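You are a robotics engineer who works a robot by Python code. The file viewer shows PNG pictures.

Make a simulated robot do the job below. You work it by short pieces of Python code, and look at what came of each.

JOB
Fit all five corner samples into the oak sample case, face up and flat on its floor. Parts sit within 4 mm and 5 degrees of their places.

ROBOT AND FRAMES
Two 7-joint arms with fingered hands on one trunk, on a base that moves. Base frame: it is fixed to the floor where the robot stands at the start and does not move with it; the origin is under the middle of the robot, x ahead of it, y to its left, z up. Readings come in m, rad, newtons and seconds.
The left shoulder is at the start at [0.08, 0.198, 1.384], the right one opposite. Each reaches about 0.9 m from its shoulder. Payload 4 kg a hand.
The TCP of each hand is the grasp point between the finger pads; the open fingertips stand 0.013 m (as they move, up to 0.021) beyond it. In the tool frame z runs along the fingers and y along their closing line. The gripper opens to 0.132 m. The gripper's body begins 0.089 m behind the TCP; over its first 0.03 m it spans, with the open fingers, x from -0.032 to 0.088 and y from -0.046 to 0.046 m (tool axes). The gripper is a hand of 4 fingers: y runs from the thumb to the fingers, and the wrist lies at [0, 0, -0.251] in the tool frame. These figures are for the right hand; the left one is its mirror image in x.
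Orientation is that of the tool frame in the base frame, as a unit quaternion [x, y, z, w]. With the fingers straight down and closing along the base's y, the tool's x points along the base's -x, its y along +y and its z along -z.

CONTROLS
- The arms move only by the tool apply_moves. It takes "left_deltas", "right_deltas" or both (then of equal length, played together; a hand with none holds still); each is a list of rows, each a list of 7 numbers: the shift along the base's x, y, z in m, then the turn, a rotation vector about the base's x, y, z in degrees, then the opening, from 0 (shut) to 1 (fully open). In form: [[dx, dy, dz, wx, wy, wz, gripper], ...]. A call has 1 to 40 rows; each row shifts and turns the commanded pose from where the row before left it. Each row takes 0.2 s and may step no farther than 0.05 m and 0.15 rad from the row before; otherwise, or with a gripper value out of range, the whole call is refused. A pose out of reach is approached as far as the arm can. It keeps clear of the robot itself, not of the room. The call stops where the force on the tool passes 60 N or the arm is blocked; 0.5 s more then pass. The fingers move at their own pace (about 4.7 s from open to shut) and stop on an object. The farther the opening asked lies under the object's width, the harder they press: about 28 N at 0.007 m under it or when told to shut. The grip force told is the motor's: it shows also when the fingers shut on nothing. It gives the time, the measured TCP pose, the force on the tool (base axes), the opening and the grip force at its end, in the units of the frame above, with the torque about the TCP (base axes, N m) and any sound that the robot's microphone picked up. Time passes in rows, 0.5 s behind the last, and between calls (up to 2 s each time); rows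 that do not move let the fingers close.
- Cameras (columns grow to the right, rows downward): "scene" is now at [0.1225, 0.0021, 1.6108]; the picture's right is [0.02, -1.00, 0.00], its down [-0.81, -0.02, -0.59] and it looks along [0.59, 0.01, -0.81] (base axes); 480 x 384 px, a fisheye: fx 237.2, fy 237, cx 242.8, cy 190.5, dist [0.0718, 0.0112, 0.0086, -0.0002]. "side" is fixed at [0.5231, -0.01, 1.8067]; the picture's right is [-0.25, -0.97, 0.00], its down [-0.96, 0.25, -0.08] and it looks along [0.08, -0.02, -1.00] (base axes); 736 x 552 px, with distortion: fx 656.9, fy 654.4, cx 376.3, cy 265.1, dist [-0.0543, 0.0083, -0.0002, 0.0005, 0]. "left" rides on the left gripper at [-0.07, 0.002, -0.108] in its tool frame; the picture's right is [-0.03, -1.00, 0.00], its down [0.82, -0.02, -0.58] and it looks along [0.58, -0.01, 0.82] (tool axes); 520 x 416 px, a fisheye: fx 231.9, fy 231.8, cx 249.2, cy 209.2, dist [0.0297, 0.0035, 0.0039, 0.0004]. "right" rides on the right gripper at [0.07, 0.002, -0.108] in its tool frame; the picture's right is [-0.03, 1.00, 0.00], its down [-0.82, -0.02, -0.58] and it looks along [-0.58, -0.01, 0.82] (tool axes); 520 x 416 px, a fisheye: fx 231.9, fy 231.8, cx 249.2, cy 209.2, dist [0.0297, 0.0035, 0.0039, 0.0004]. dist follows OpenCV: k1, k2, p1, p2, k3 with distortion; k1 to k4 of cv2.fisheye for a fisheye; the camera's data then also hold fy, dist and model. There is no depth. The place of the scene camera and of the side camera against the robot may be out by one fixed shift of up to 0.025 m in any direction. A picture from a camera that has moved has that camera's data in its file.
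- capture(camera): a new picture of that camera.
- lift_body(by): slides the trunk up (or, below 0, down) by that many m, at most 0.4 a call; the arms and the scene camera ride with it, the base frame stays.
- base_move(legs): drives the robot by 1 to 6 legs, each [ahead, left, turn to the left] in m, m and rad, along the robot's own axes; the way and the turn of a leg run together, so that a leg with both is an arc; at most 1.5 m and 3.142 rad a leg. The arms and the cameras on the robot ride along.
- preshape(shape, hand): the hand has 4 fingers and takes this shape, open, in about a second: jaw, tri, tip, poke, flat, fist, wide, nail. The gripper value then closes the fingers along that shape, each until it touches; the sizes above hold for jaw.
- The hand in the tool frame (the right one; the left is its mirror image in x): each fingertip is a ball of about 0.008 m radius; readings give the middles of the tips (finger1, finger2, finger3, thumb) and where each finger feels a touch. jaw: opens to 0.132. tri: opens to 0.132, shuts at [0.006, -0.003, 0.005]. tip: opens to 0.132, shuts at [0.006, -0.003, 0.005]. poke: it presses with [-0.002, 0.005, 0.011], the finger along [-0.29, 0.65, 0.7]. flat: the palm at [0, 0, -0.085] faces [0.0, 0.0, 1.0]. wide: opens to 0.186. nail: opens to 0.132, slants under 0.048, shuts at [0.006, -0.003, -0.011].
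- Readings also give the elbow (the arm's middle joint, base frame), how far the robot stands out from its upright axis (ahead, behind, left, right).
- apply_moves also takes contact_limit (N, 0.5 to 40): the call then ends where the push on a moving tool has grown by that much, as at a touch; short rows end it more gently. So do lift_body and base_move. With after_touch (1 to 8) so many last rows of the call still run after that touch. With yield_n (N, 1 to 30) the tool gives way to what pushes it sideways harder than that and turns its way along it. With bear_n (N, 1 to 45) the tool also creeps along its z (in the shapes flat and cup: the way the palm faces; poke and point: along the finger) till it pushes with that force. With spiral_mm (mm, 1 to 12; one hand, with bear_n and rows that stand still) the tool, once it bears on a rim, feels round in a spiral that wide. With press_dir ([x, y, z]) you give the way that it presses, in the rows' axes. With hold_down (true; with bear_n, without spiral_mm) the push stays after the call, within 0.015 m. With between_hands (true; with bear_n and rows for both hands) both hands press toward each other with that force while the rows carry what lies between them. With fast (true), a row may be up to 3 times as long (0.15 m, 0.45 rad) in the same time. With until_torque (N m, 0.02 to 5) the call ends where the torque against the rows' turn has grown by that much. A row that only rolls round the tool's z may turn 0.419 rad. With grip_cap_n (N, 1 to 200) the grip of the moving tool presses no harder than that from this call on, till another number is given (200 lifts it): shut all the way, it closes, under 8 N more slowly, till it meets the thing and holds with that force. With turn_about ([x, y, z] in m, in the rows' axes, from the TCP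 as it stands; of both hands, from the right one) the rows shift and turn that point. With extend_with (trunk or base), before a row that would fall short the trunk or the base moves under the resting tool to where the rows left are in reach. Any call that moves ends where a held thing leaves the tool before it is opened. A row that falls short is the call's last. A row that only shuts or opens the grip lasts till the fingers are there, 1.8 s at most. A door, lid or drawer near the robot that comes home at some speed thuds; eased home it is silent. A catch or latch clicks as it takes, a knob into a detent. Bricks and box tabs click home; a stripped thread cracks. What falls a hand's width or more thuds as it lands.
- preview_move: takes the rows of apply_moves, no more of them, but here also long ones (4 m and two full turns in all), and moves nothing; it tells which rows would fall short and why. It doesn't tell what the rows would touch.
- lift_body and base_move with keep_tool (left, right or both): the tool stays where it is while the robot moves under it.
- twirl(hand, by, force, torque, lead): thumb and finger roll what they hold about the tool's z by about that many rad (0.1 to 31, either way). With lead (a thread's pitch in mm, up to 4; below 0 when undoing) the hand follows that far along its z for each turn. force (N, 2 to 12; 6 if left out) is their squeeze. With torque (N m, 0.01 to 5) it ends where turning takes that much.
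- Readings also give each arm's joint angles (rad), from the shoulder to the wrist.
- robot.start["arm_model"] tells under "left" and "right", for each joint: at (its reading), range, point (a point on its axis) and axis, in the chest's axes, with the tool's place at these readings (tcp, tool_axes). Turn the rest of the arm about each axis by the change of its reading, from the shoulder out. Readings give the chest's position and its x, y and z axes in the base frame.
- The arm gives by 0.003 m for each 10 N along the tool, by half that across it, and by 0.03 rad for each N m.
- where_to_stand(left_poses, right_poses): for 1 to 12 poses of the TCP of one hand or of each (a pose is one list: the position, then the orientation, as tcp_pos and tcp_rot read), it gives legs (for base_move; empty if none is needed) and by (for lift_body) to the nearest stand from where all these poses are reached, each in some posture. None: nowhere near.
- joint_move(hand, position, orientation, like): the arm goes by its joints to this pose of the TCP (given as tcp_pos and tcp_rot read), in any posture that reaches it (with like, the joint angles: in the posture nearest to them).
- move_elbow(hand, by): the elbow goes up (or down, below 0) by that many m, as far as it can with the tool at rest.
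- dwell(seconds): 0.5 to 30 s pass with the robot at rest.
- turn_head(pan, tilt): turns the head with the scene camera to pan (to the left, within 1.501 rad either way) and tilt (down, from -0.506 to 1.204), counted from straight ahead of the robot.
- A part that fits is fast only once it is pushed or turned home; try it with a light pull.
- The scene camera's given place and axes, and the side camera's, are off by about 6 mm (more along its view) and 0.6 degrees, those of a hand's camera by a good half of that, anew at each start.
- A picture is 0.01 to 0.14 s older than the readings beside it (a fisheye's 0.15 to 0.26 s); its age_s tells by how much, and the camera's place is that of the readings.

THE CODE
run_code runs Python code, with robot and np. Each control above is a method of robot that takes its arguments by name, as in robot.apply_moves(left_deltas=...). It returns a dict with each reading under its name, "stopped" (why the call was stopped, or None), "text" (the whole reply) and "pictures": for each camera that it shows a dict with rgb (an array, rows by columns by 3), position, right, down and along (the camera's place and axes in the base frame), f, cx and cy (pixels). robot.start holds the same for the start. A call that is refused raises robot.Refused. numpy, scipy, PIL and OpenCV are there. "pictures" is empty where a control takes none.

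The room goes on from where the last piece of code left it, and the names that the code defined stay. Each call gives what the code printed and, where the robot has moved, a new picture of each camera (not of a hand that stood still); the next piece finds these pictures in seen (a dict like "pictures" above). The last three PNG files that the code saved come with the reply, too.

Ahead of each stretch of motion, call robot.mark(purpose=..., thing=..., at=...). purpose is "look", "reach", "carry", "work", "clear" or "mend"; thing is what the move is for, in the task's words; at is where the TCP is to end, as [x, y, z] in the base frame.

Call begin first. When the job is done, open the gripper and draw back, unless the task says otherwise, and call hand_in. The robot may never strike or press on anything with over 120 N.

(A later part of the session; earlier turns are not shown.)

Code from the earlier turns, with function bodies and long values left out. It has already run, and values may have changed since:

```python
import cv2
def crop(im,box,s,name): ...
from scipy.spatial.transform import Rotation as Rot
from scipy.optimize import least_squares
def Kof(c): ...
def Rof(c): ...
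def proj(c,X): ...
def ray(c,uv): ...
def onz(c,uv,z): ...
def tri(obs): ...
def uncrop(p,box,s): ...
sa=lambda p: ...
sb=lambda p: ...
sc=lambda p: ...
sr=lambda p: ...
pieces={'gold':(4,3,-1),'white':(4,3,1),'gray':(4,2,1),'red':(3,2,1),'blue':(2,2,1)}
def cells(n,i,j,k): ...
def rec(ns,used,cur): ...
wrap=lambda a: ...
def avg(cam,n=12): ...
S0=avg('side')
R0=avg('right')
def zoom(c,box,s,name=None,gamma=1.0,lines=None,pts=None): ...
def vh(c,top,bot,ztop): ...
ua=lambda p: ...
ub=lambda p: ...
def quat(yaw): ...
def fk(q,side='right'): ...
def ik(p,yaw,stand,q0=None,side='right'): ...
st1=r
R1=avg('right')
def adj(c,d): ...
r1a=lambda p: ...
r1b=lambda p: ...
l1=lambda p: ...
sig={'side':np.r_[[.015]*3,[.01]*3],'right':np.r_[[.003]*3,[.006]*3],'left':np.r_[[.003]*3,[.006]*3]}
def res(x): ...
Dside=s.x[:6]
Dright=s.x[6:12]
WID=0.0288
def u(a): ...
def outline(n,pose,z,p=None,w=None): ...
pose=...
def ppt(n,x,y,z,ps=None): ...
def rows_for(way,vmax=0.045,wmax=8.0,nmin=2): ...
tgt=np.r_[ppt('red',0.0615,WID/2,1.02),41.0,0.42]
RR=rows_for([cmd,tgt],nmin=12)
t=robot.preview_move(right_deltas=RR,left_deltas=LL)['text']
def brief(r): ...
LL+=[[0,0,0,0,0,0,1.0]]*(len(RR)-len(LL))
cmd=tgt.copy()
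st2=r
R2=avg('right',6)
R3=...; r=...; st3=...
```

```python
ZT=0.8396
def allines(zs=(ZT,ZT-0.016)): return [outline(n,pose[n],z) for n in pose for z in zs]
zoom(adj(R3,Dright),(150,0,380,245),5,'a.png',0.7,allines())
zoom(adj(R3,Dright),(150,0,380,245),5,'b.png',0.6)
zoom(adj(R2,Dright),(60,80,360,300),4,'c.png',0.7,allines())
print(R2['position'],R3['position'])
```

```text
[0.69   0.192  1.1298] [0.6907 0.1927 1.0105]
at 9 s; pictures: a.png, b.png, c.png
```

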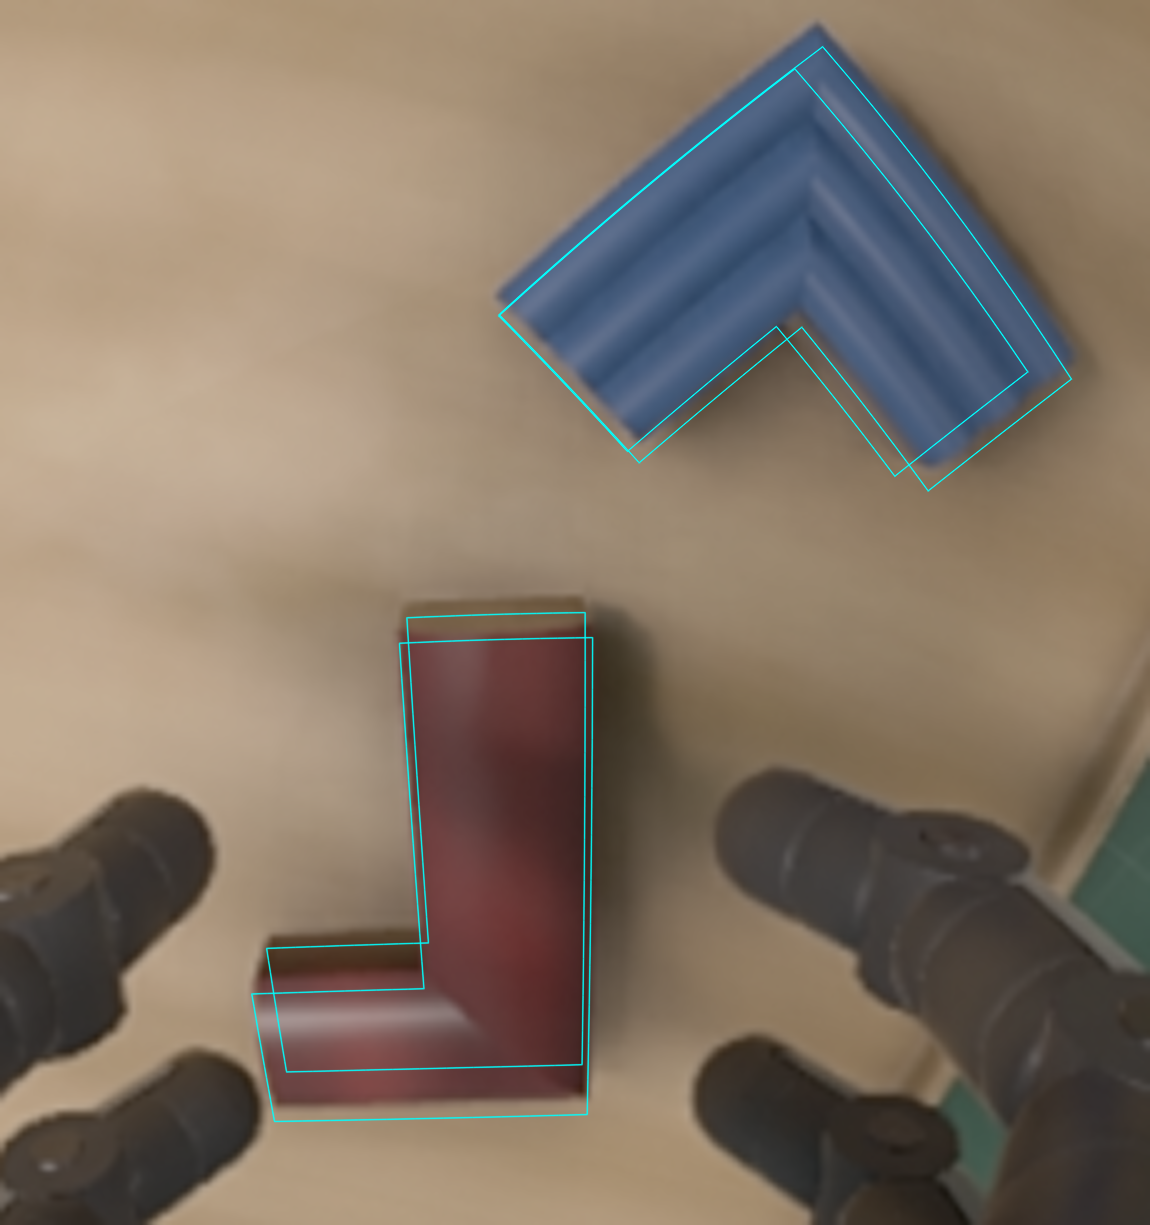

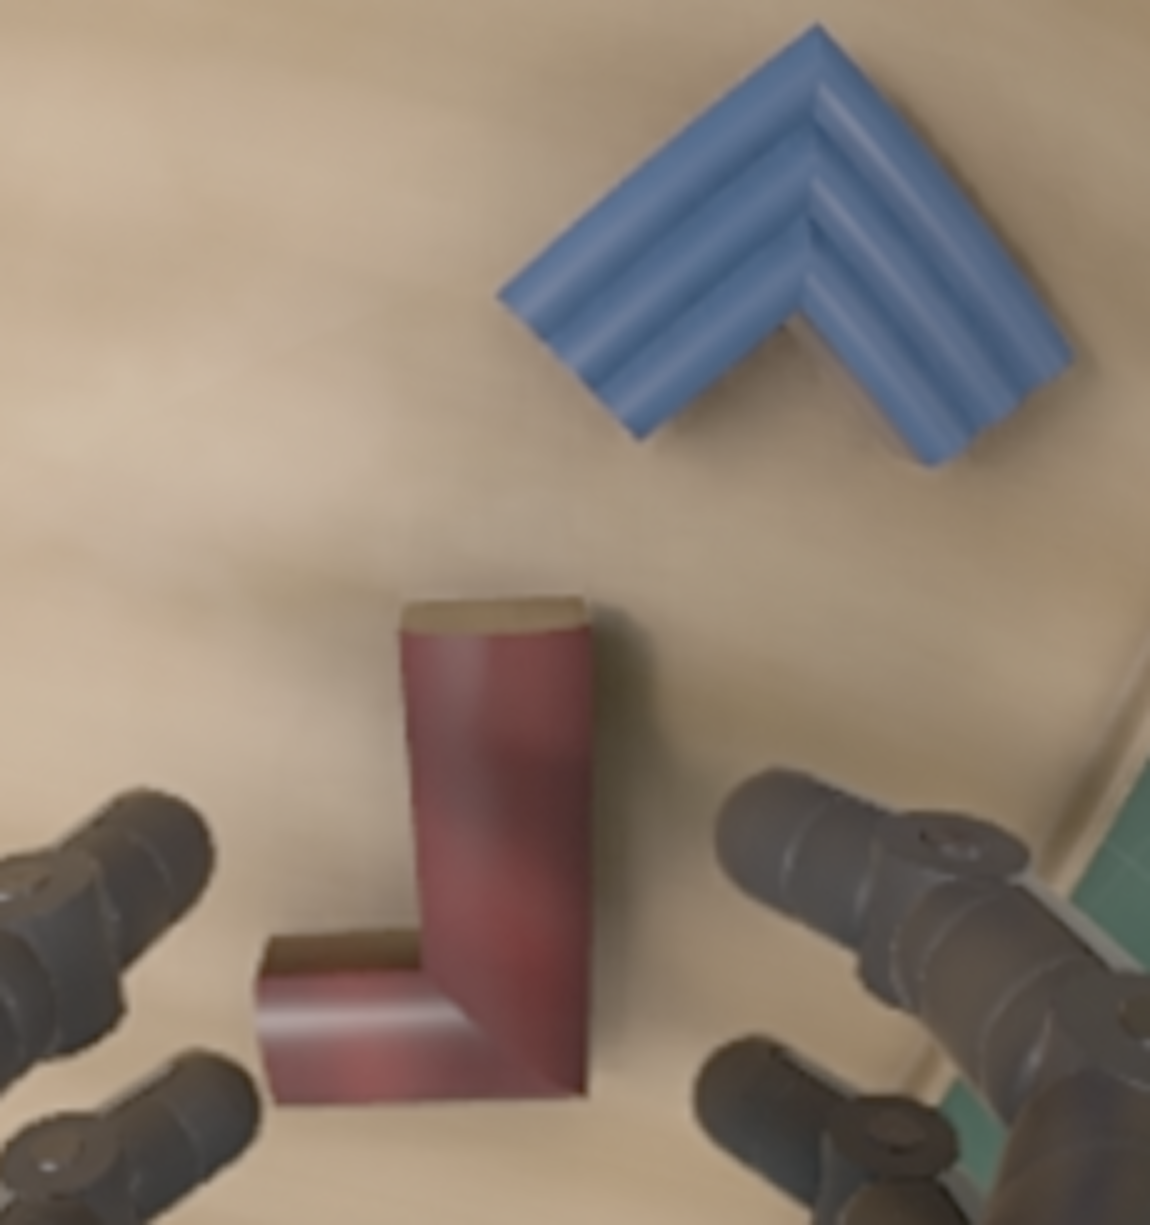

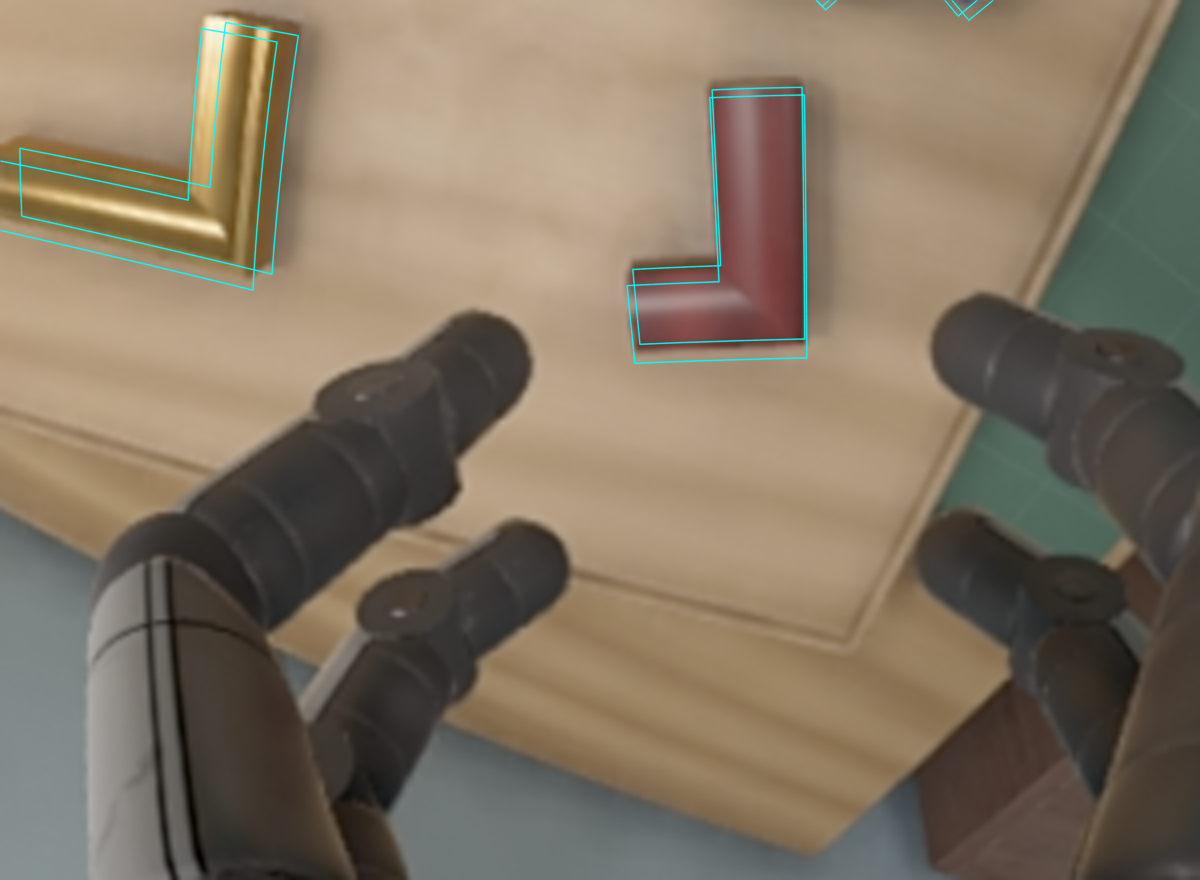

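```python
from scipy.ndimage import map_coordinates
# fixed camera-in-tool transform, from all readings so far
def hand_eye(pairs):
    ts=[];Rs=[]
    for c,s_ in pairs:
        Rt=Rot.from_quat(s_['right_tcp_rot']).as_matrix(); ts.append(Rt.T@(c['position']-s_['right_tcp_pos'])); Rs.append(Rof(c)@Rt)
    return np.mean(ts,0),Rot.from_matrix(Rs).mean().as_matrix(),np.std(ts,0)
pairs=[(R0,robot.start),(R1,st1),(R2,st2),(R3,st3)]
tHE,RHE,sdv=hand_eye(pairs); print(tHE,RHE,sdv)
def tool(c):
    Rt=Rof(c).T@RHE; return c['position']-Rt@tHE,Rt
def tool_s(c):
    p,R=tool(c); return np.r_[p,np.degrees(np.arctan2(-R[1,0],-R[0,0])),R[0,2],R[1,2]]
for c,s_ in pairs: c['tips']=np.array(s_['right_fingertips'])
def handmask(c):
    m=np.zeros(c['rgb'].shape[:2],np.uint8)
    if 'tips' in c:
        p,R=tool(c)
        for t in c['tips']:
            sg=np.sign(t[1]); x=np.sign(t[0])*0.018; k=np.array([x,sg*(0.046+0.36*abs(t[1])),-0.032]); b=np.array([x,sg*0.035,-0.085])
            for A,B,r0,r1 in[(t,k,0.0095,0.017),(k,b,0.017,0.018)]:
                for f in np.linspace(0,1,14):
                    X=p+R@(A+(B-A)*f); uv=proj(c,X)[0]; rad=(r0+(r1-r0)*min(1,f*2))/np.linalg.norm(X-c['position'])*c['f']+3
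                    cv2.circle(m,(int(uv[0]),int(uv[1])),int(rad),1,-1)
        m[322:]=1
    if c['model']=='fisheye':
        yy,xx=np.mgrid[:m.shape[0],:m.shape[1]]; m[np.hypot(xx-c['cx'],yy-c['cy'])>262]=1
    for poly in c.get('block',[]): cv2.fillPoly(m,[np.array(poly,np.int32)],1)
    m[:4]=1;m[-4:]=1;m[:,:4]=1;m[:,-4:]=1
    return m
G={'p':0.0306,'w':0.0288,'z0':0.823,'cx':0.665,'cy':-0.296,'ca':8.5,'ci':0.125,'cj':0.1865,'ct':0.0125,'zr':0.846,'zf':0.836,'ztab':0.815}
for n in pieces:
    G['h_'+n]=0.016
    for i,a in enumerate('xya'): G[n+'0_'+a]=pose[n][i]
for i in range(6): G[f'side{i}']=Dside[i]; G[f'right{i}']=Dright[i]
def caserect(G,z,grow=0):
    a=u(G['ca']); b=u(G['ca']+90); o=np.array([G['cx'],G['cy'],z]); A=G['ci']/2+grow; B=G['cj']/2+grow
    return np.array([o+a*x*A+b*y*B for x,y in[(-1,-1),(1,-1),(1,1),(-1,1),(-1,-1)]])
def geom(G,ob):
    """top ring, bottom ring, sign of outward normal"""
    if ob=='casein': return caserect(G,G['zr']),caserect(G,G['zf']),-1
    if ob=='caseout': return caserect(G,G['zr'],G['ct']),caserect(G,G['ztab'],G['ct']),1
    n=ob[:-1]; ps=[G[ob+'_'+a] for a in 'xya']; z=G.get(ob+'_z',G['z0'] if ob[-1]=='0' else G['zf'])
    return outline(n,ps,z+G['h_'+n],G['p'],G['w']),outline(n,ps,z,G['p'],G['w']),pieces[n][2]
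def camG(G,vn):
    v=VW[vn]; c=adj(v['c'],np.array([G[v['t']+str(i)] for i in range(6)]))
    if vn+'_0' in G: c=adj(c,np.array([G[f'{vn}_{i}'] for i in range(6)]))
    return c
from matplotlib.path import Path as MP
```

```text
[ 0.0715  0.0015 -0.1092] [[-0.0249  0.9997 -0.0006]
 [-0.8157 -0.0207 -0.5781]
 [-0.5779 -0.0139  0.816 ]] [0.0008 0.0006 0.0007]
Traceback (most recent call last):
  File "code16", line 50, in <module>
    from matplotlib.path import Path as MP
ModuleNotFoundError: No module named 'matplotlib'
at 9 s; pictures: none, as the robot has not moved
```

```python
def boxes(G,obs):
    B=[]
    for ob in obs:
        if ob=='casein':
            a=u(G['ca']); b=u(G['ca']+90); o=np.array([G['cx'],G['cy'],0]); A=G['ci']/2; Bb=G['cj']/2; t=G['ct']; M=np.array([a,b,[0,0,1]])
            for lo,hi in[((A,-Bb-t),(A+t,Bb+t)),((-A-t,-Bb-t),(-A,Bb+t)),((-A,Bb),(A,Bb+t)),((-A,-Bb-t),(A,-Bb))]: B.append((o,M,np.r_[lo,G['ztab']],np.r_[hi,G['zr']]))
        elif ob!='caseout':
            T,Bo,_=geom(G,ob); a=Bo[1]-Bo[0]; b=Bo[5]-Bo[0]; l=np.linalg.norm(a); s_=np.linalg.norm(b); M=np.array([a/l,b/s_,[0,0,1]]); h=T[0,2]-Bo[0,2]
            B+= [(Bo[0],M,np.zeros(3),np.array([l,G['w'],h])),(Bo[0],M,np.zeros(3),np.array([G['w'],s_,h]))]
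    return B
def hidden(X,eye,B,eps=2e-4):
    h=np.zeros(len(X),bool)
    for o,M,lo,hi in B:
        p=(X-o)@M.T; d=(eye-X)@M.T; d[np.abs(d)<1e-9]=1e-9
        t1=(lo+eps-p)/d; t2=(hi-eps-p)/d; a=np.minimum(t1,t2).max(1); b=np.maximum(t1,t2).min(1); h|=(b>np.maximum(a,0))&(a<1)
    return h
def measure(G,vn,k):
    v=VW[vn]; c=camG(G,vn); im=v['c']['f32']; eye=c['position']
    if 'mask' not in v: v['mask']=handmask(v['c'])
    B=boxes(G,v['obs']+v.get('occ',[])); cand=[]
    for ob in v['obs']+v.get('occ',[]):
        T,Bo,sg=geom(G,ob)
        for e in range(len(T)-1):
            d=T[e+1]-T[e]; nrm=np.array([d[1],-d[0],0])*sg; front=nrm@(eye-T[e])>0
            for lv,Rg in enumerate((T,Bo)):
                if lv and not front: continue
                ln=np.linalg.norm(np.diff(proj(c,Rg[e:e+2]),axis=0)); 
                if ln<9 or ln>600: continue
                f=np.linspace(3/ln,1-3/ln,max(2,int(ln/2))); X=Rg[e]+np.outer(f,d); uv=proj(c,X); tg=proj(c,X+d*1e-3)-uv; tg/=np.linalg.norm(tg,axis=1)[:,None]; nn=np.c_[-tg[:,1],tg[:,0]]
                ok=(uv[:,0]>0)&(uv[:,1]>0)&(uv[:,0]<im.shape[1]-1)&(uv[:,1]<im.shape[0]-1)&~hidden(X,eye,B)
                ok[ok]=v['mask'][uv[ok,1].astype(int),uv[ok,0].astype(int)]==0
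                if ok.any(): cand.append((ob,e,lv,f[ok],uv[ok],nn[ok]))
    out=[]; ts=np.arange(-k-1,k+1.01,0.25)
    for i,(ob,e,lv,f,uv,nn) in enumerate(cand):
        if ob not in v['obs']: continue
        oth=np.concatenate([x[4] for j,x in enumerate(cand) if j!=i]); dm=np.linalg.norm(uv[:,None]-oth[None],axis=2).min(1)
        Q=uv[:,None]+ts[None,:,None]*nn[:,None]; tg=np.c_[nn[:,1],-nn[:,0]][:,None]
        I=np.mean([np.stack([map_coordinates(im[...,ch],[(Q+tg*s_)[...,1],(Q+tg*s_)[...,0]],order=1,mode='nearest') for ch in range(3)],-1) for s_ in(-1,0,1)],0)
        g=np.linalg.norm(I[:,6:]-I[:,:-6],axis=2); tt=ts[3:-3]; j=g.argmax(1); ar=np.arange(len(j)); gm=g[ar,j]
        ok=(j>0)&(j<len(tt)-1)&(gm>12)&((dm>2.6)|(dm<0.0))
        w=np.clip(g-0.7*gm[:,None],0,None)*(np.abs(tt[None]-tt[j][:,None])<1.3); off=(w*tt).sum(1)/np.maximum(w.sum(1),1e-9)
        if ok.sum()>1: out.append((ob,e,lv,f[ok],(uv+off[:,None]*nn)[ok],nn[ok]))
    return out
PRI={}
for i in range(6): PRI[f'side{i}']=(0,sig['side'][i]); PRI[f'right{i}']=(0,sig['right'][i]); PRI[f'scene{i}']=(0,sig['side'][i]); G.setdefault(f'scene{i}',0.)
VW={}
def addview(vn,c,t,obs,occ=[],free=True):
    VW[vn]={'c':c,'t':t,'obs':list(obs),'occ':list(occ)}
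    if t!='side' and free:
        for i in range(6): G[f'{vn}_{i}']=0.; PRI[f'{vn}_{i}']=(0,0.0003 if i<3 else 0.001)
TIPS=[]
def fit(keys,vns,ks=(3,2,1.5),show=True):
    for k in ks:
        Ms={vn:measure(G,vn,k) for vn in vns}
        def f(x,split=False):
            H=dict(G); H.update(zip(keys,x)); o=[]; ge={}; lab=[]
            for vn in vns:
                if not Ms[vn]: continue
                Xs=[]
                for ob,e,lv,fr,uv,nn in Ms[vn]:
                    if ob not in ge: ge[ob]=geom(H,ob)
                    Rg=ge[ob][lv]; Xs.append(Rg[e]+np.outer(fr,Rg[e+1]-Rg[e])); lab.append((vn,ob,e,lv,len(fr)))
                d=((proj(camG(H,vn),np.concatenate(Xs))-np.concatenate([m[4] for m in Ms[vn]]))*np.concatenate([m[5] for m in Ms[vn]])).sum(1)
                o.append(d)
            d=np.concatenate(o)
            if split: return lab,d
            d=np.sign(d)*0.4*np.sqrt(np.log1p((d/0.4)**2))/0.9
            tp=[(proj(adj(c,np.array([H[f'right{i}'] for i in range(6)])),X)[0]-uv)/1.2 for c,X,uv in TIPS] if 'right0' in keys else []
            return np.r_[d,np.ravel(tp),[(H[q]-PRI[q][0])/PRI[q][1] for q in keys if q in PRI]]
        x0=np.array([G[q] for q in keys]); sc_=np.array([0.5 if q.endswith('_a') or q=='ca' else 0.001 for q in keys])
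        s=least_squares(lambda y:f(x0+y*sc_),np.zeros(len(keys)),diff_step=None,max_nfev=12); x=x0+s.x*sc_; G.update(zip(keys,x))
    sd=np.sqrt(np.diag(np.linalg.pinv(s.jac.T@s.jac)))*sc_; lab,d=f(x,True)
    if show:
        print('n',len(d),'median abs',np.median(np.abs(d)).round(3))
        print({q:(round(float(a),4),round(float(b),4)) for q,a,b in zip(keys,x,sd) if q.rsplit('_',1)[0] not in VW})
    return lab,d
def overlay(vn,box,s,name,gamma=0.7,extra=[]):
    L=[r_ for ob in VW[vn]['obs']+VW[vn]['occ'] for r_ in geom(G,ob)[:2]]
    return zoom(camG(G,vn),box,s,name,gamma,L+extra)
all0=[n+'0' for n in pieces]; CS=['casein','caseout']
addview('S0',S0,'side',all0+CS)
for vn,c in[('R0',R0),('R1',R1),('R2',R2),('R3',R3)]: addview(vn,c,'right',all0+(CS if vn in('R0','R1') else []))
p,R=tool(R3); u3=lambda q:uncrop(q,(150,0),5)
for t,uv in zip(R3['tips'],[(781,834),(751,1093),(203,1106),(149,854)]):
    TIPS.append((R3,p+R@t,u3(uv))); print(proj(R3,p+R@t)[0]-u3(uv))
keys0=[q for q in G if not q.startswith('scene')]
import time;t0=time.time()
fit([f'{t}{i}' for t in('right',) for i in range(6)],['R2','R3'],ks=(6,4))
lab,d=fit(keys0,list(VW),ks=(4,3,2,1.5)); print(time.time()-t0)
overlay('R3',(0,0,380,245),4,'a.png'); overlay('S0',(130,50,650,320),3,'b.png'); overlay('R1',(0,100,380,310),4,'c.png')
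```

```text
[ 7.0308 -0.0567]
[5.9025 0.2621]
[3.2131 0.7314]
[4.6285 0.2283]
n 999 median abs 0.58
{'right0': (0.0012, 0.0003), 'right1': (-0.0014, 0.0003), 'right2': (0.0016, 0.0002), 'right3': (-0.0127, 0.0013), 'right4': (-0.0022, 0.0011), 'right5': (-0.0006, 0.0008)}
n 2620 median abs 0.135
{'p': (0.0301, 0.0001), 'w': (0.0287, 0.0001), 'z0': (0.8268, 0.0012), 'cx': (0.6623, 0.0012), 'cy': (-0.2888, 0.0009), 'ca': (8.9667, 0.1243), 'ci': (0.1245, 0.0004), 'cj': (0.1849, 0.0006), 'ct': (0.0116, 0.0002), 'zr': (0.8527, 0.0013), 'zf': (0.8401, 0.0014), 'ztab': (0.82, 0.0014), 'h_gold': (0.0189, 0.0002), 'gold0_x': (0.8771, 0.0009), 'gold0_y': (0.1188, 0.0007), 'gold0_a': (-68.6919, 0.1723), 'h_white': (0.018, 0.0004), 'white0_x': (0.6627, 0.0008), 'white0_y': (0.0101, 0.0006), 'white0_a': (27.6998, 0.1939), 'h_gray': (0.0181, 0.0005), 'gray0_x': (0.7871, 0.0011), 'gray0_y': (-0.0854, 0.0008), 'gray0_a': (128.3407, 0.2685), 'h_red': (0.0155, 0.0004), 'red0_x': (0.7786, 0.0007), 'red0_y': (0.2905, 0.0007), 'red0_a': (-138.3131, 0.2087), 'h_blue': (0.0189, 0.0006), 'blue0_x': (0.6267, 0.0007), 'blue0_y': (0.1969, 0.0005), 'blue0_a': (-6.4682, 0.2196), 'side0': (-0.0149, 0.0035), 'right0': (0.0026, 0.0004), 'side1': (-0.0144, 0.004), 'right1': (0.0002, 0.0004), 'side2': (-0.0033, 0.0016), 'right2': (-0.0021, 0.0012), 'side3': (-0.0015, 0.0041), 'right3': (-0.0011, 0.0014), 'side4': (0.0003, 0.0034), 'right4': (0.0031, 0.0015), 'side5': (-0.0047, 0.0017), 'right5': (-0.0, 0.0016)}
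7.059950828552246
at 9 s; pictures: a.png, b.png, c.png
```

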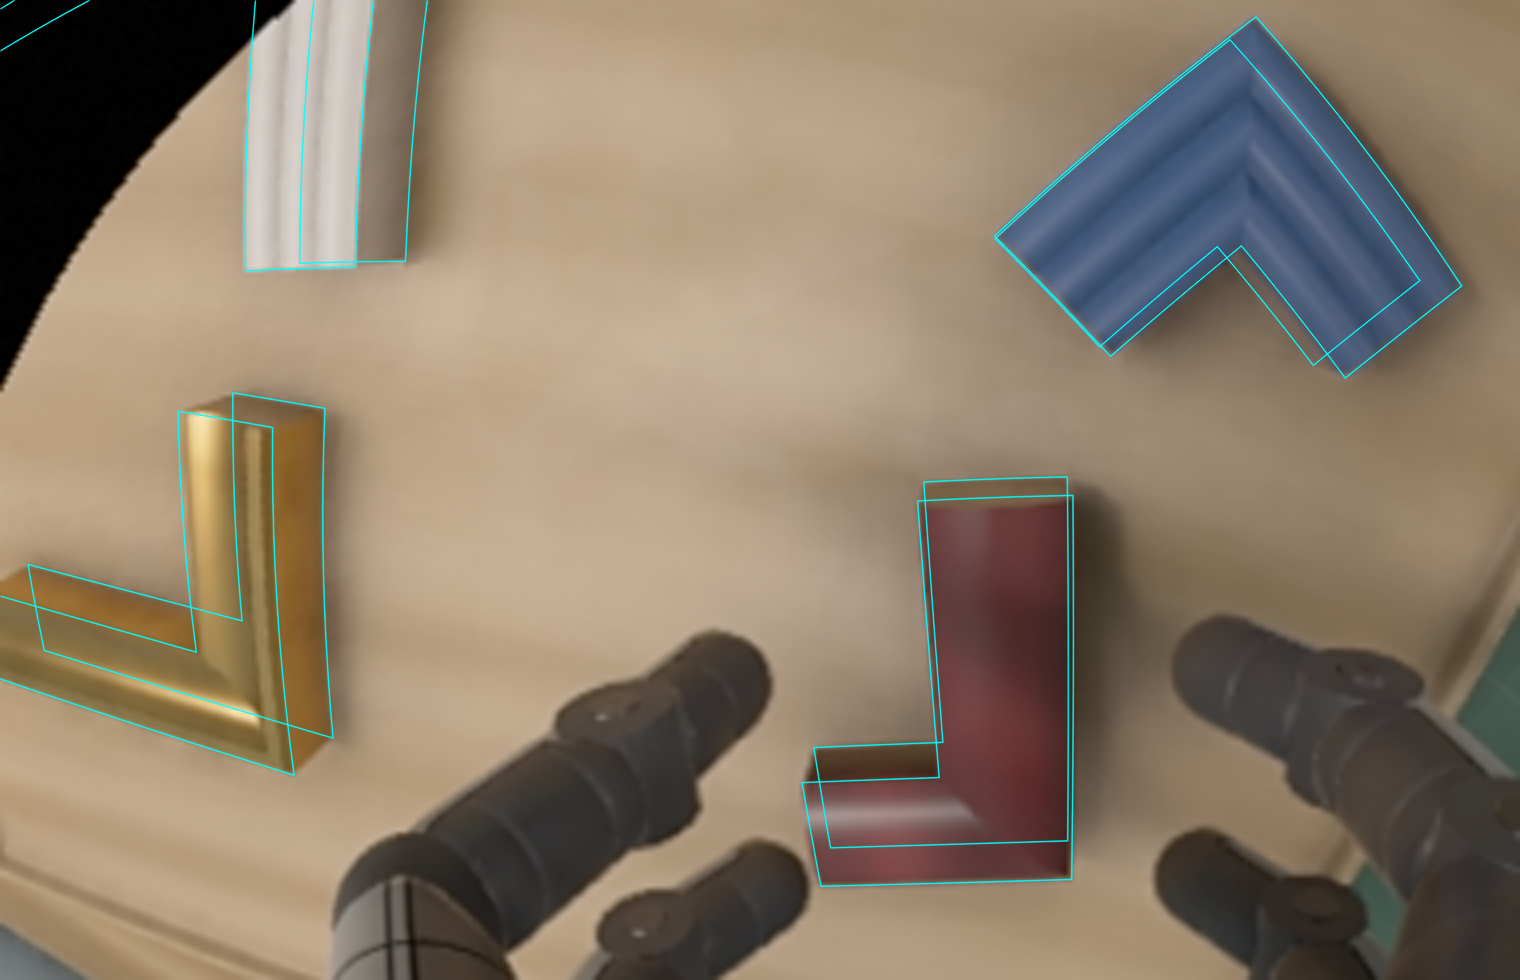

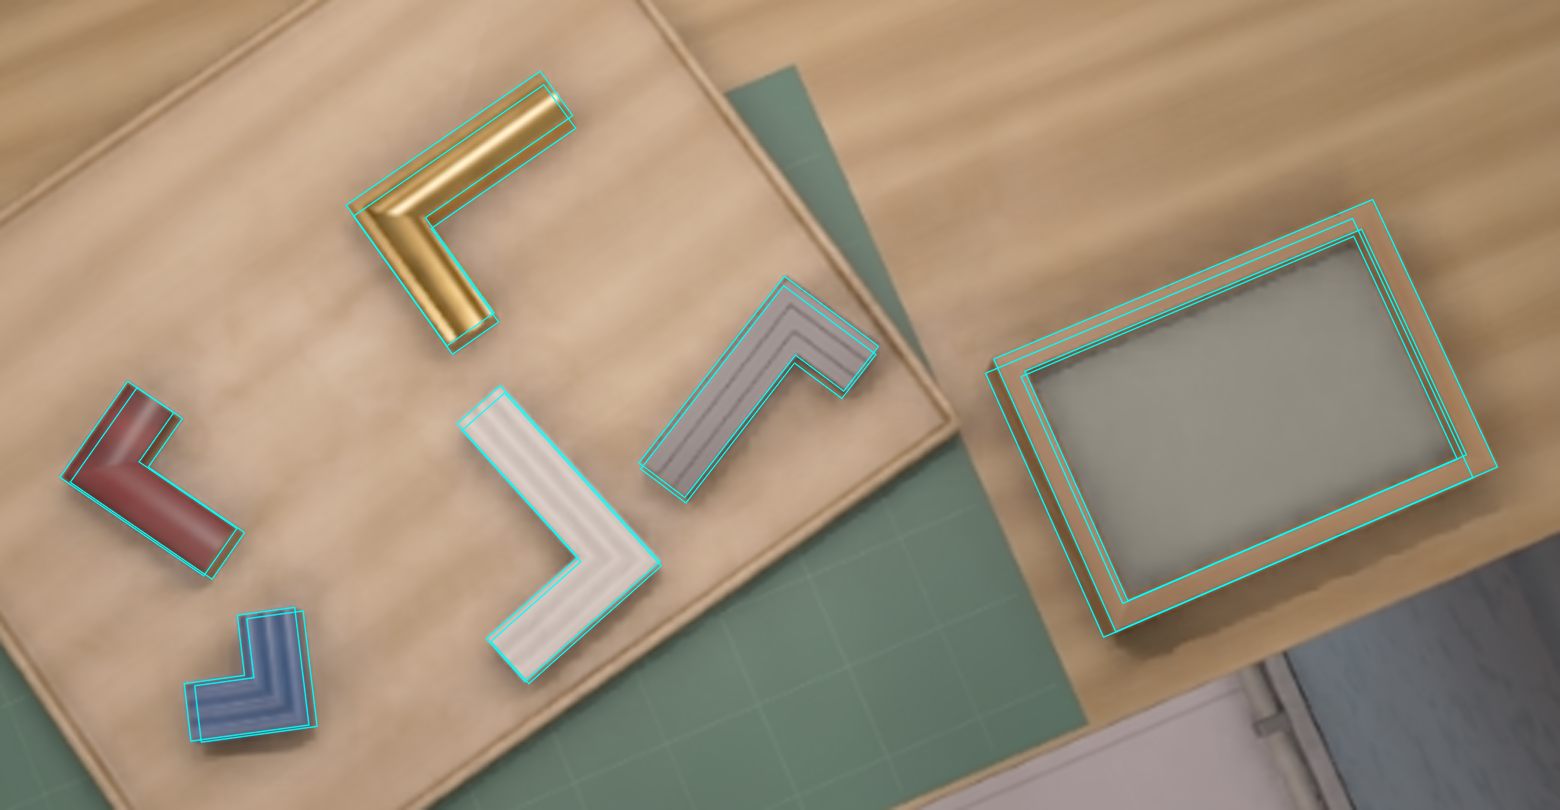

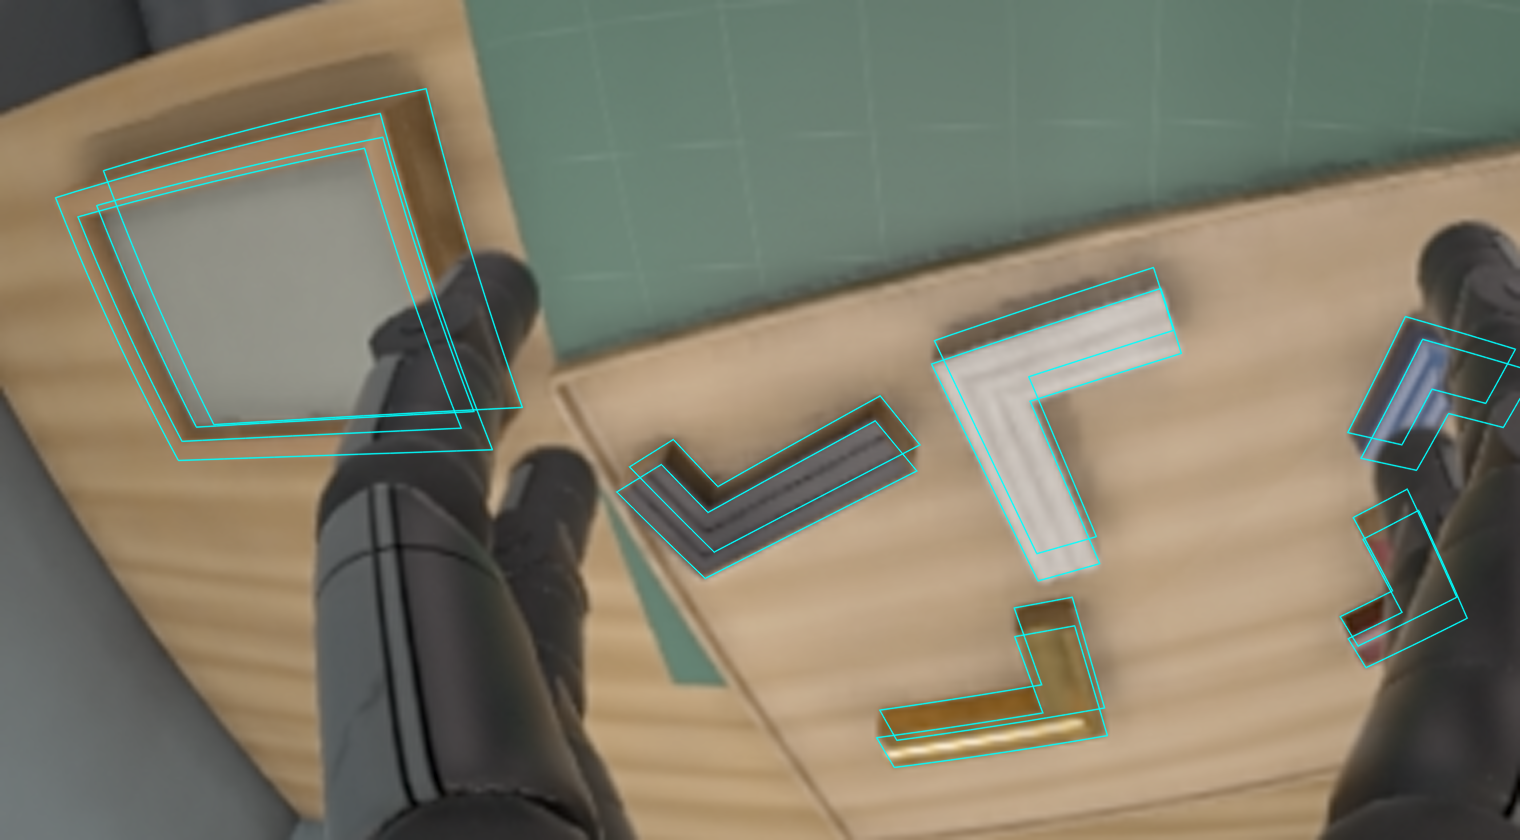

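```python
def P0(n,k='0'): return [G[n+k+'_'+a] for a in 'xya']
def now(n=1):
    c=avg('right',n); return c,tool_s(c)
def snap(r,n=8):
    c=avg('right',n); c['tips']=np.array(r['right_fingertips']); pairs.append((c,r)); return c
cur=tool_s(R3); print(cur,cmd)
tg=np.r_[ppt('red',0.060,G['w']/2,G['z0']+0.0175,P0('red')),P0('red')[2]+180]; print(tg)
robot.mark(purpose="reach",thing="red corner sample",at=tg[:3].tolist())
mid=tg.copy(); mid[2]+=0.025
r=robot.apply_moves(right_deltas=rows_for([[*cur[:4],0.42],[*mid,0.36],[*tg,0.33]],vmax=0.016)); brief(r)
R4=snap(r); print(tool_s(R4))
addview('R4',R4,'right',all0)
overlay('R4',(130,60,380,290),5,'a.png')
```

```text
[ 0.7456  0.2378  0.901  40.8897 -0.0012 -0.0047] [ 0.7474  0.239   0.9    41.      0.42  ]
[ 0.7434  0.2399  0.8443 41.6869]
{'stopped': None, 'time_s': 10.5, 'right_tcp_pos': [0.744, 0.241, 0.8458], 'right_tcp_rot': [-0.355, 0.935, -0.002, -0.003], 'right_contact_force': [0.2, -1.1, 0.4], 'right_moment': [-0.01, 0.03, 0.01], 'right_gripper_width': 0.0432, 'right_grasp_force': 0.0, 'right_fingertips': [[0.0176, 0.0306, 0.0056], [-0.0173, 0.0301, 0.004], [-0.018, -0.0301, 0.0048], [0.0175, -0.0302, 0.0058]], 'right_joint angles': [-0.45, 0.456, 0.677, 0.609, 2.379, 2.171, 0.681], 'chest position': [0.1824, 0.1181, 1.271]}
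head pan, tilt: [0.024, 0.944]
[ 0.743   0.2413  0.844  41.4544 -0.0033 -0.0082]
at 11 s; pictures: scene, right, side, a.png
```

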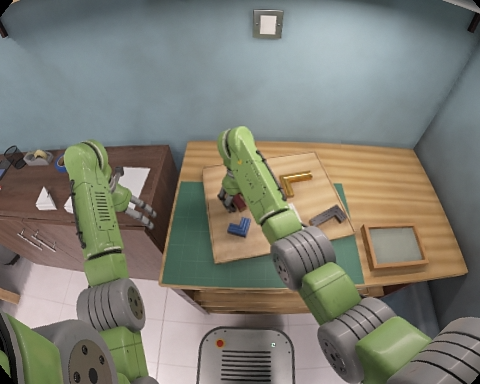

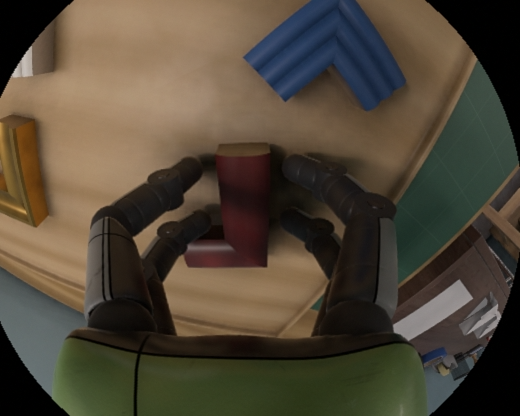

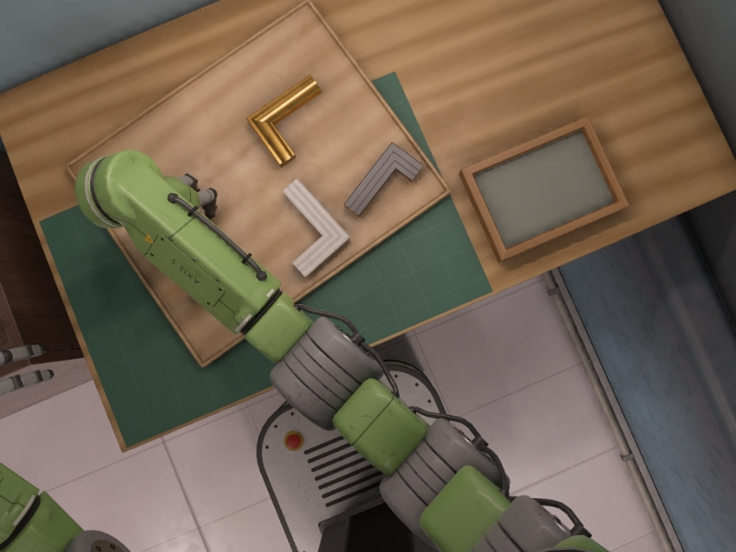

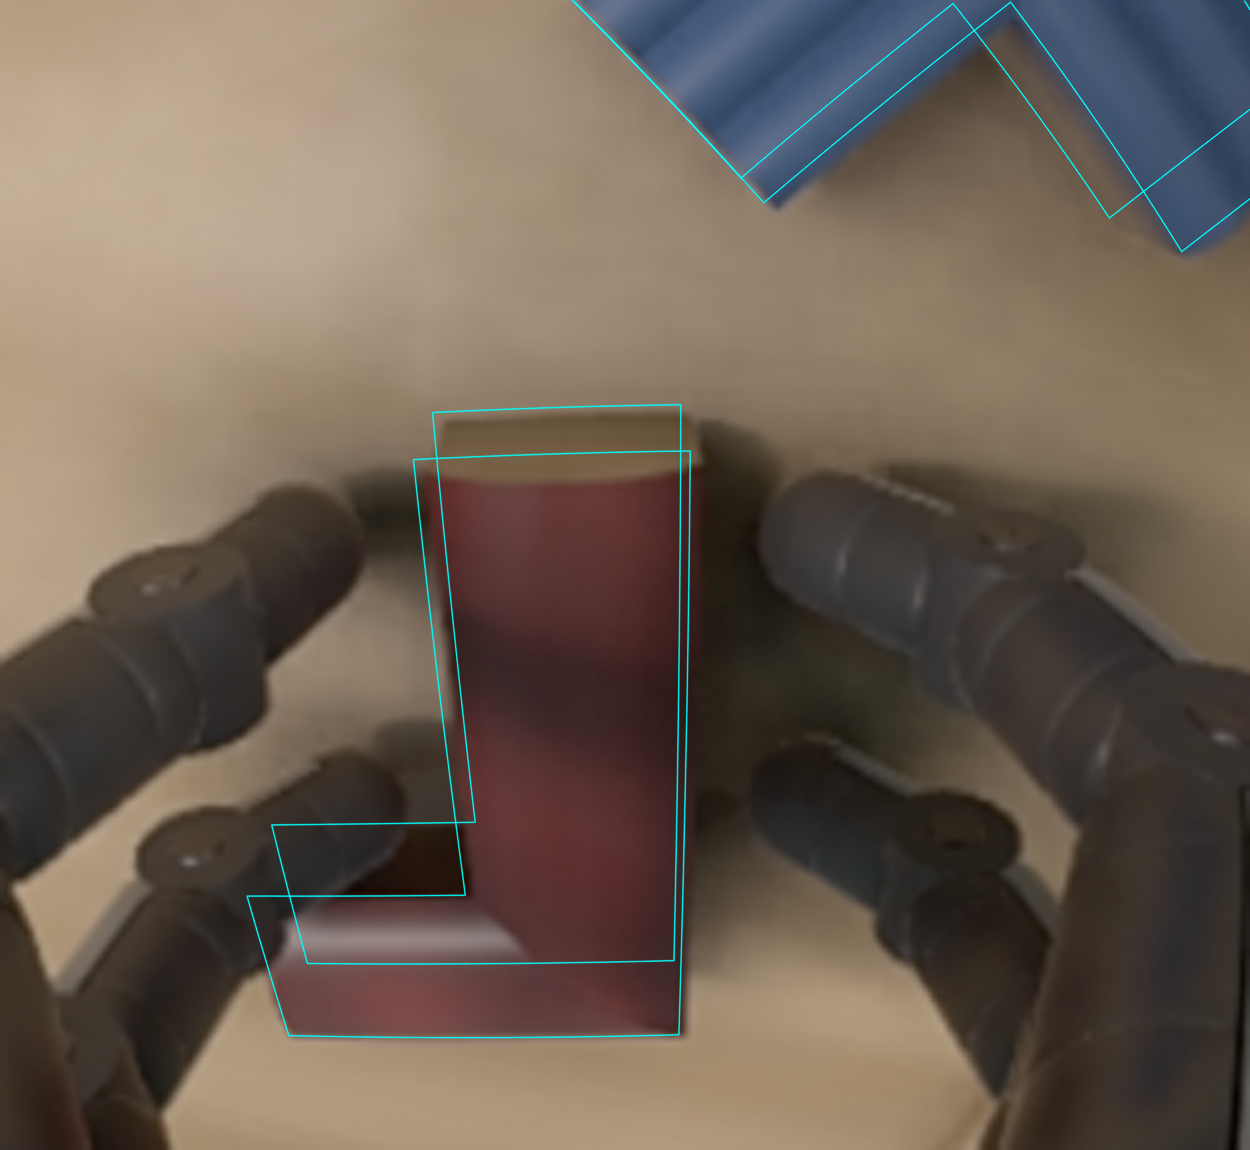

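```python
fit([f'R4_{i}' for i in range(6)]+[f'right{i}' for i in range(6)],['R4'],ks=(5,3),show=False)
keys0=[q for q in G if not q.startswith('scene')]
lab,d=fit(keys0,list(VW),ks=(4,2,1.5))
for vn in VW:
    if vn+'_0' in G: print(vn,np.array([G[f'{vn}_{i}'] for i in range(6)]))
print(ppt('red',0.060,G['w']/2,G['z0']+0.0175,P0('red')),P0('red')[2]+180,tool_s(R4))
overlay('R4',(0,0,420,290),3,'a.png')
```

```text
n 3050 median abs 0.135
{'p': (0.0302, 0.0001), 'w': (0.0288, 0.0001), 'z0': (0.8258, 0.0012), 'cx': (0.6628, 0.0012), 'cy': (-0.289, 0.0008), 'ca': (9.0066, 0.1224), 'ci': (0.1246, 0.0003), 'cj': (0.185, 0.0006), 'ct': (0.0117, 0.0002), 'zr': (0.8521, 0.0013), 'zf': (0.8394, 0.0013), 'ztab': (0.8193, 0.0014), 'h_gold': (0.0192, 0.0002), 'gold0_x': (0.8778, 0.0009), 'gold0_y': (0.1194, 0.0007), 'gold0_a': (-68.689, 0.1559), 'h_white': (0.0182, 0.0003), 'white0_x': (0.663, 0.0008), 'white0_y': (0.0102, 0.0005), 'white0_a': (27.7552, 0.1867), 'h_gray': (0.0181, 0.0004), 'gray0_x': (0.7879, 0.001), 'gray0_y': (-0.0855, 0.0008), 'gray0_a': (128.3827, 0.2657), 'h_red': (0.0157, 0.0003), 'red0_x': (0.779, 0.0007), 'red0_y': (0.2915, 0.0006), 'red0_a': (-138.2361, 0.1589), 'h_blue': (0.0188, 0.0004), 'blue0_x': (0.6268, 0.0006), 'blue0_y': (0.1975, 0.0005), 'blue0_a': (-6.4169, 0.1719), 'side0': (-0.0138, 0.0034), 'right0': (0.0024, 0.0004), 'side1': (-0.0145, 0.0039), 'right1': (0.0002, 0.0004), 'side2': (-0.0041, 0.0015), 'right2': (-0.002, 0.0011), 'side3': (-0.0015, 0.0039), 'right3': (-0.0012, 0.0012), 'side4': (-0.001, 0.0034), 'right4': (0.0041, 0.0013), 'side5': (-0.0053, 0.0016), 'right5': (-0.0004, 0.0016)}
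R0 [ 0.0001  0.0002  0.     -0.0004  0.0004 -0.0002]
R1 [-0.0002 -0.0006 -0.0001  0.0018 -0.0015  0.0008]
R2 [ 0.0003  0.0004  0.0004 -0.0017  0.0012  0.0002]
R3 [ 0.0002  0.0002  0.0004 -0.0005  0.0003 -0.0004]
R4 [-0.0005 -0.0002 -0.0007  0.0008 -0.0006 -0.0005]
[0.7439 0.2408 0.8433] 41.763927560545426 [ 0.743   0.2413  0.844  41.4544 -0.0033 -0.0082]
at 11 s; pictures: a.png
```

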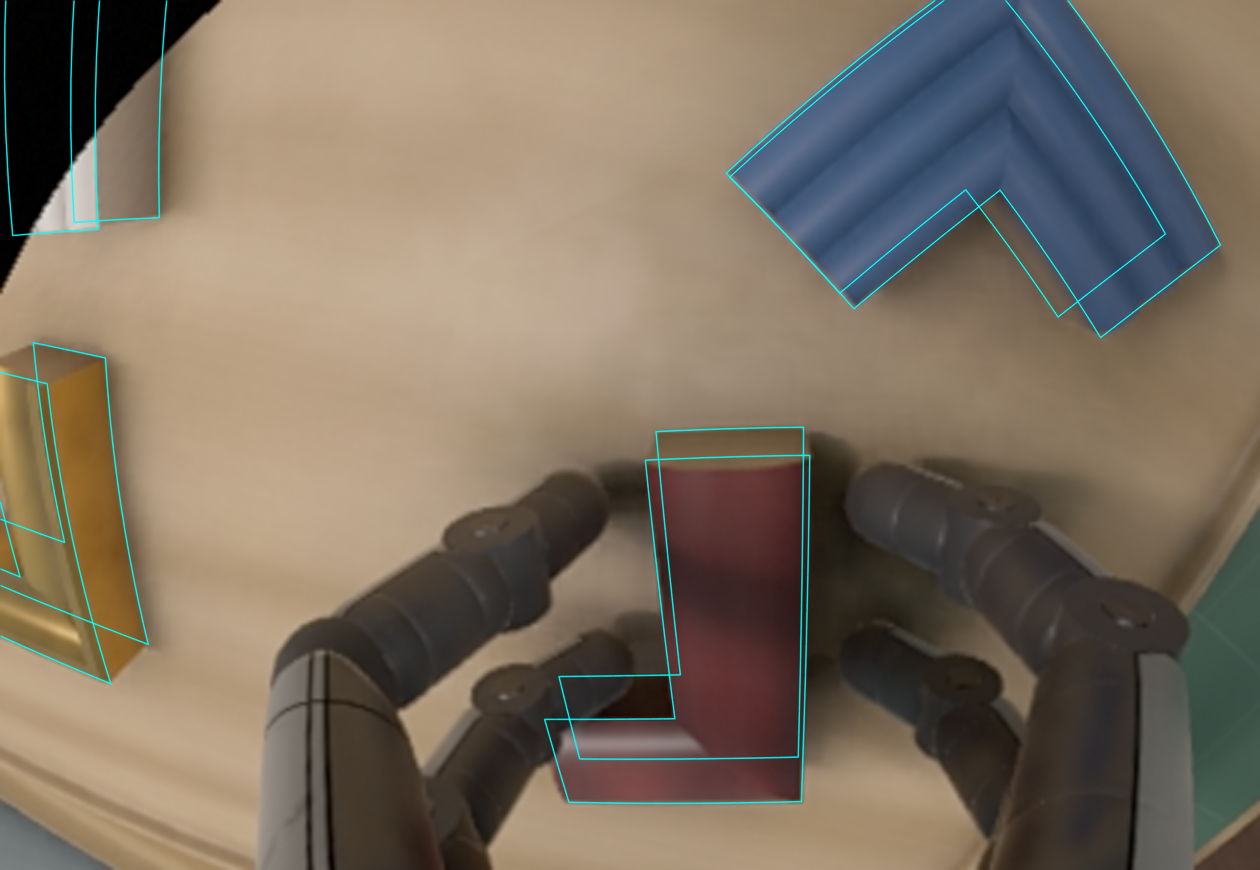

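```python
r=robot.apply_moves(right_deltas=[[0.0005,-0.0004,-0.001,0,0,0.2,0.2],[0,0,0,0,0,0,0.0],[0,0,0,0,0,0,0.0]],grip_cap_n=15); print(r['text'])
R5=snap(r); print(tool_s(R5))
zoom(R5,(150,110,350,290),6,'a.png',0.6)
```

```text
time_s: 12.1
left_tcp_pos: [0.5789, 0.5369, 0.9225]
left_tcp_rot: [-0.072, 0.997, 0.0, -0.001]
left_contact_force: [0.2, 0.6, -0.2]
left_mean force: [-0.29, 0.02, -0.07]
left_moment: [-0.02, -0.01, -0.06]
left_gripper_width: 0.1317
left_grasp_force: 0.1
left_shape: jaw
left_fingertips: [[-0.0179, 0.0734, 0.0045], [0.0177, 0.0746, 0.0057], [0.0184, -0.0735, 0.0055], [-0.0181, -0.0745, 0.0053]]
left_joint angles: [0.405, -0.372, 1.602, 0.731, 2.103, 2.569, -3.014]
left_elbow: [0.3262, 0.3798, 1.0942]
right_tcp_pos: [0.743, 0.2396, 0.843]
right_tcp_rot: [-0.358, 0.934, 0.002, -0.002]
right_contact_force: [0.7, 0.5, 0.7]
right_mean force: [0.03, 0.02, 0.16]
right_moment: [0.0, 0.0, 0.01]
right_gripper_width: 0.0235
right_grasp_force: 15.2
right_shape: jaw
right_fingertips: [[0.0179, 0.0213, 0.0053], [-0.0191, 0.0205, 0.0047], [-0.0176, -0.0196, 0.0053], [0.0177, -0.0179, 0.0049]]
right_touch: [[0.0182, 0.0159, 0.005], [-0.0185, 0.0149, 0.0049], [-0.0196, -0.0138, 0.0052], [0.018, -0.0126, 0.0056]]
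right_joint angles: [-0.445, 0.456, 0.672, 0.611, 2.391, 2.164, 0.674]
right_elbow: [0.4912, 0.0671, 1.082]
right joints allow a turn about the tool's z of: [2.443, -3.84]
trunk travel left (down, up): [-0.68, 0.16]
robot x, y, heading: [0.1807, 0.1225, 0.144]
stands out: [0.632, 0.275, 0.441, 0.287]
chest position: [0.1825, 0.1181, 1.271]
chest axes: [[0.9896, 0.1437, -0.0025], [-0.1437, 0.9896, -0.0011], [0.0023, 0.0014, 1.0]]
head pan, tilt: [0.024, 0.944]
[ 0.7426  0.2409  0.842  42.0764 -0.0061  0.0013]
at 12 s; pictures: scene, right, side, a.png
```

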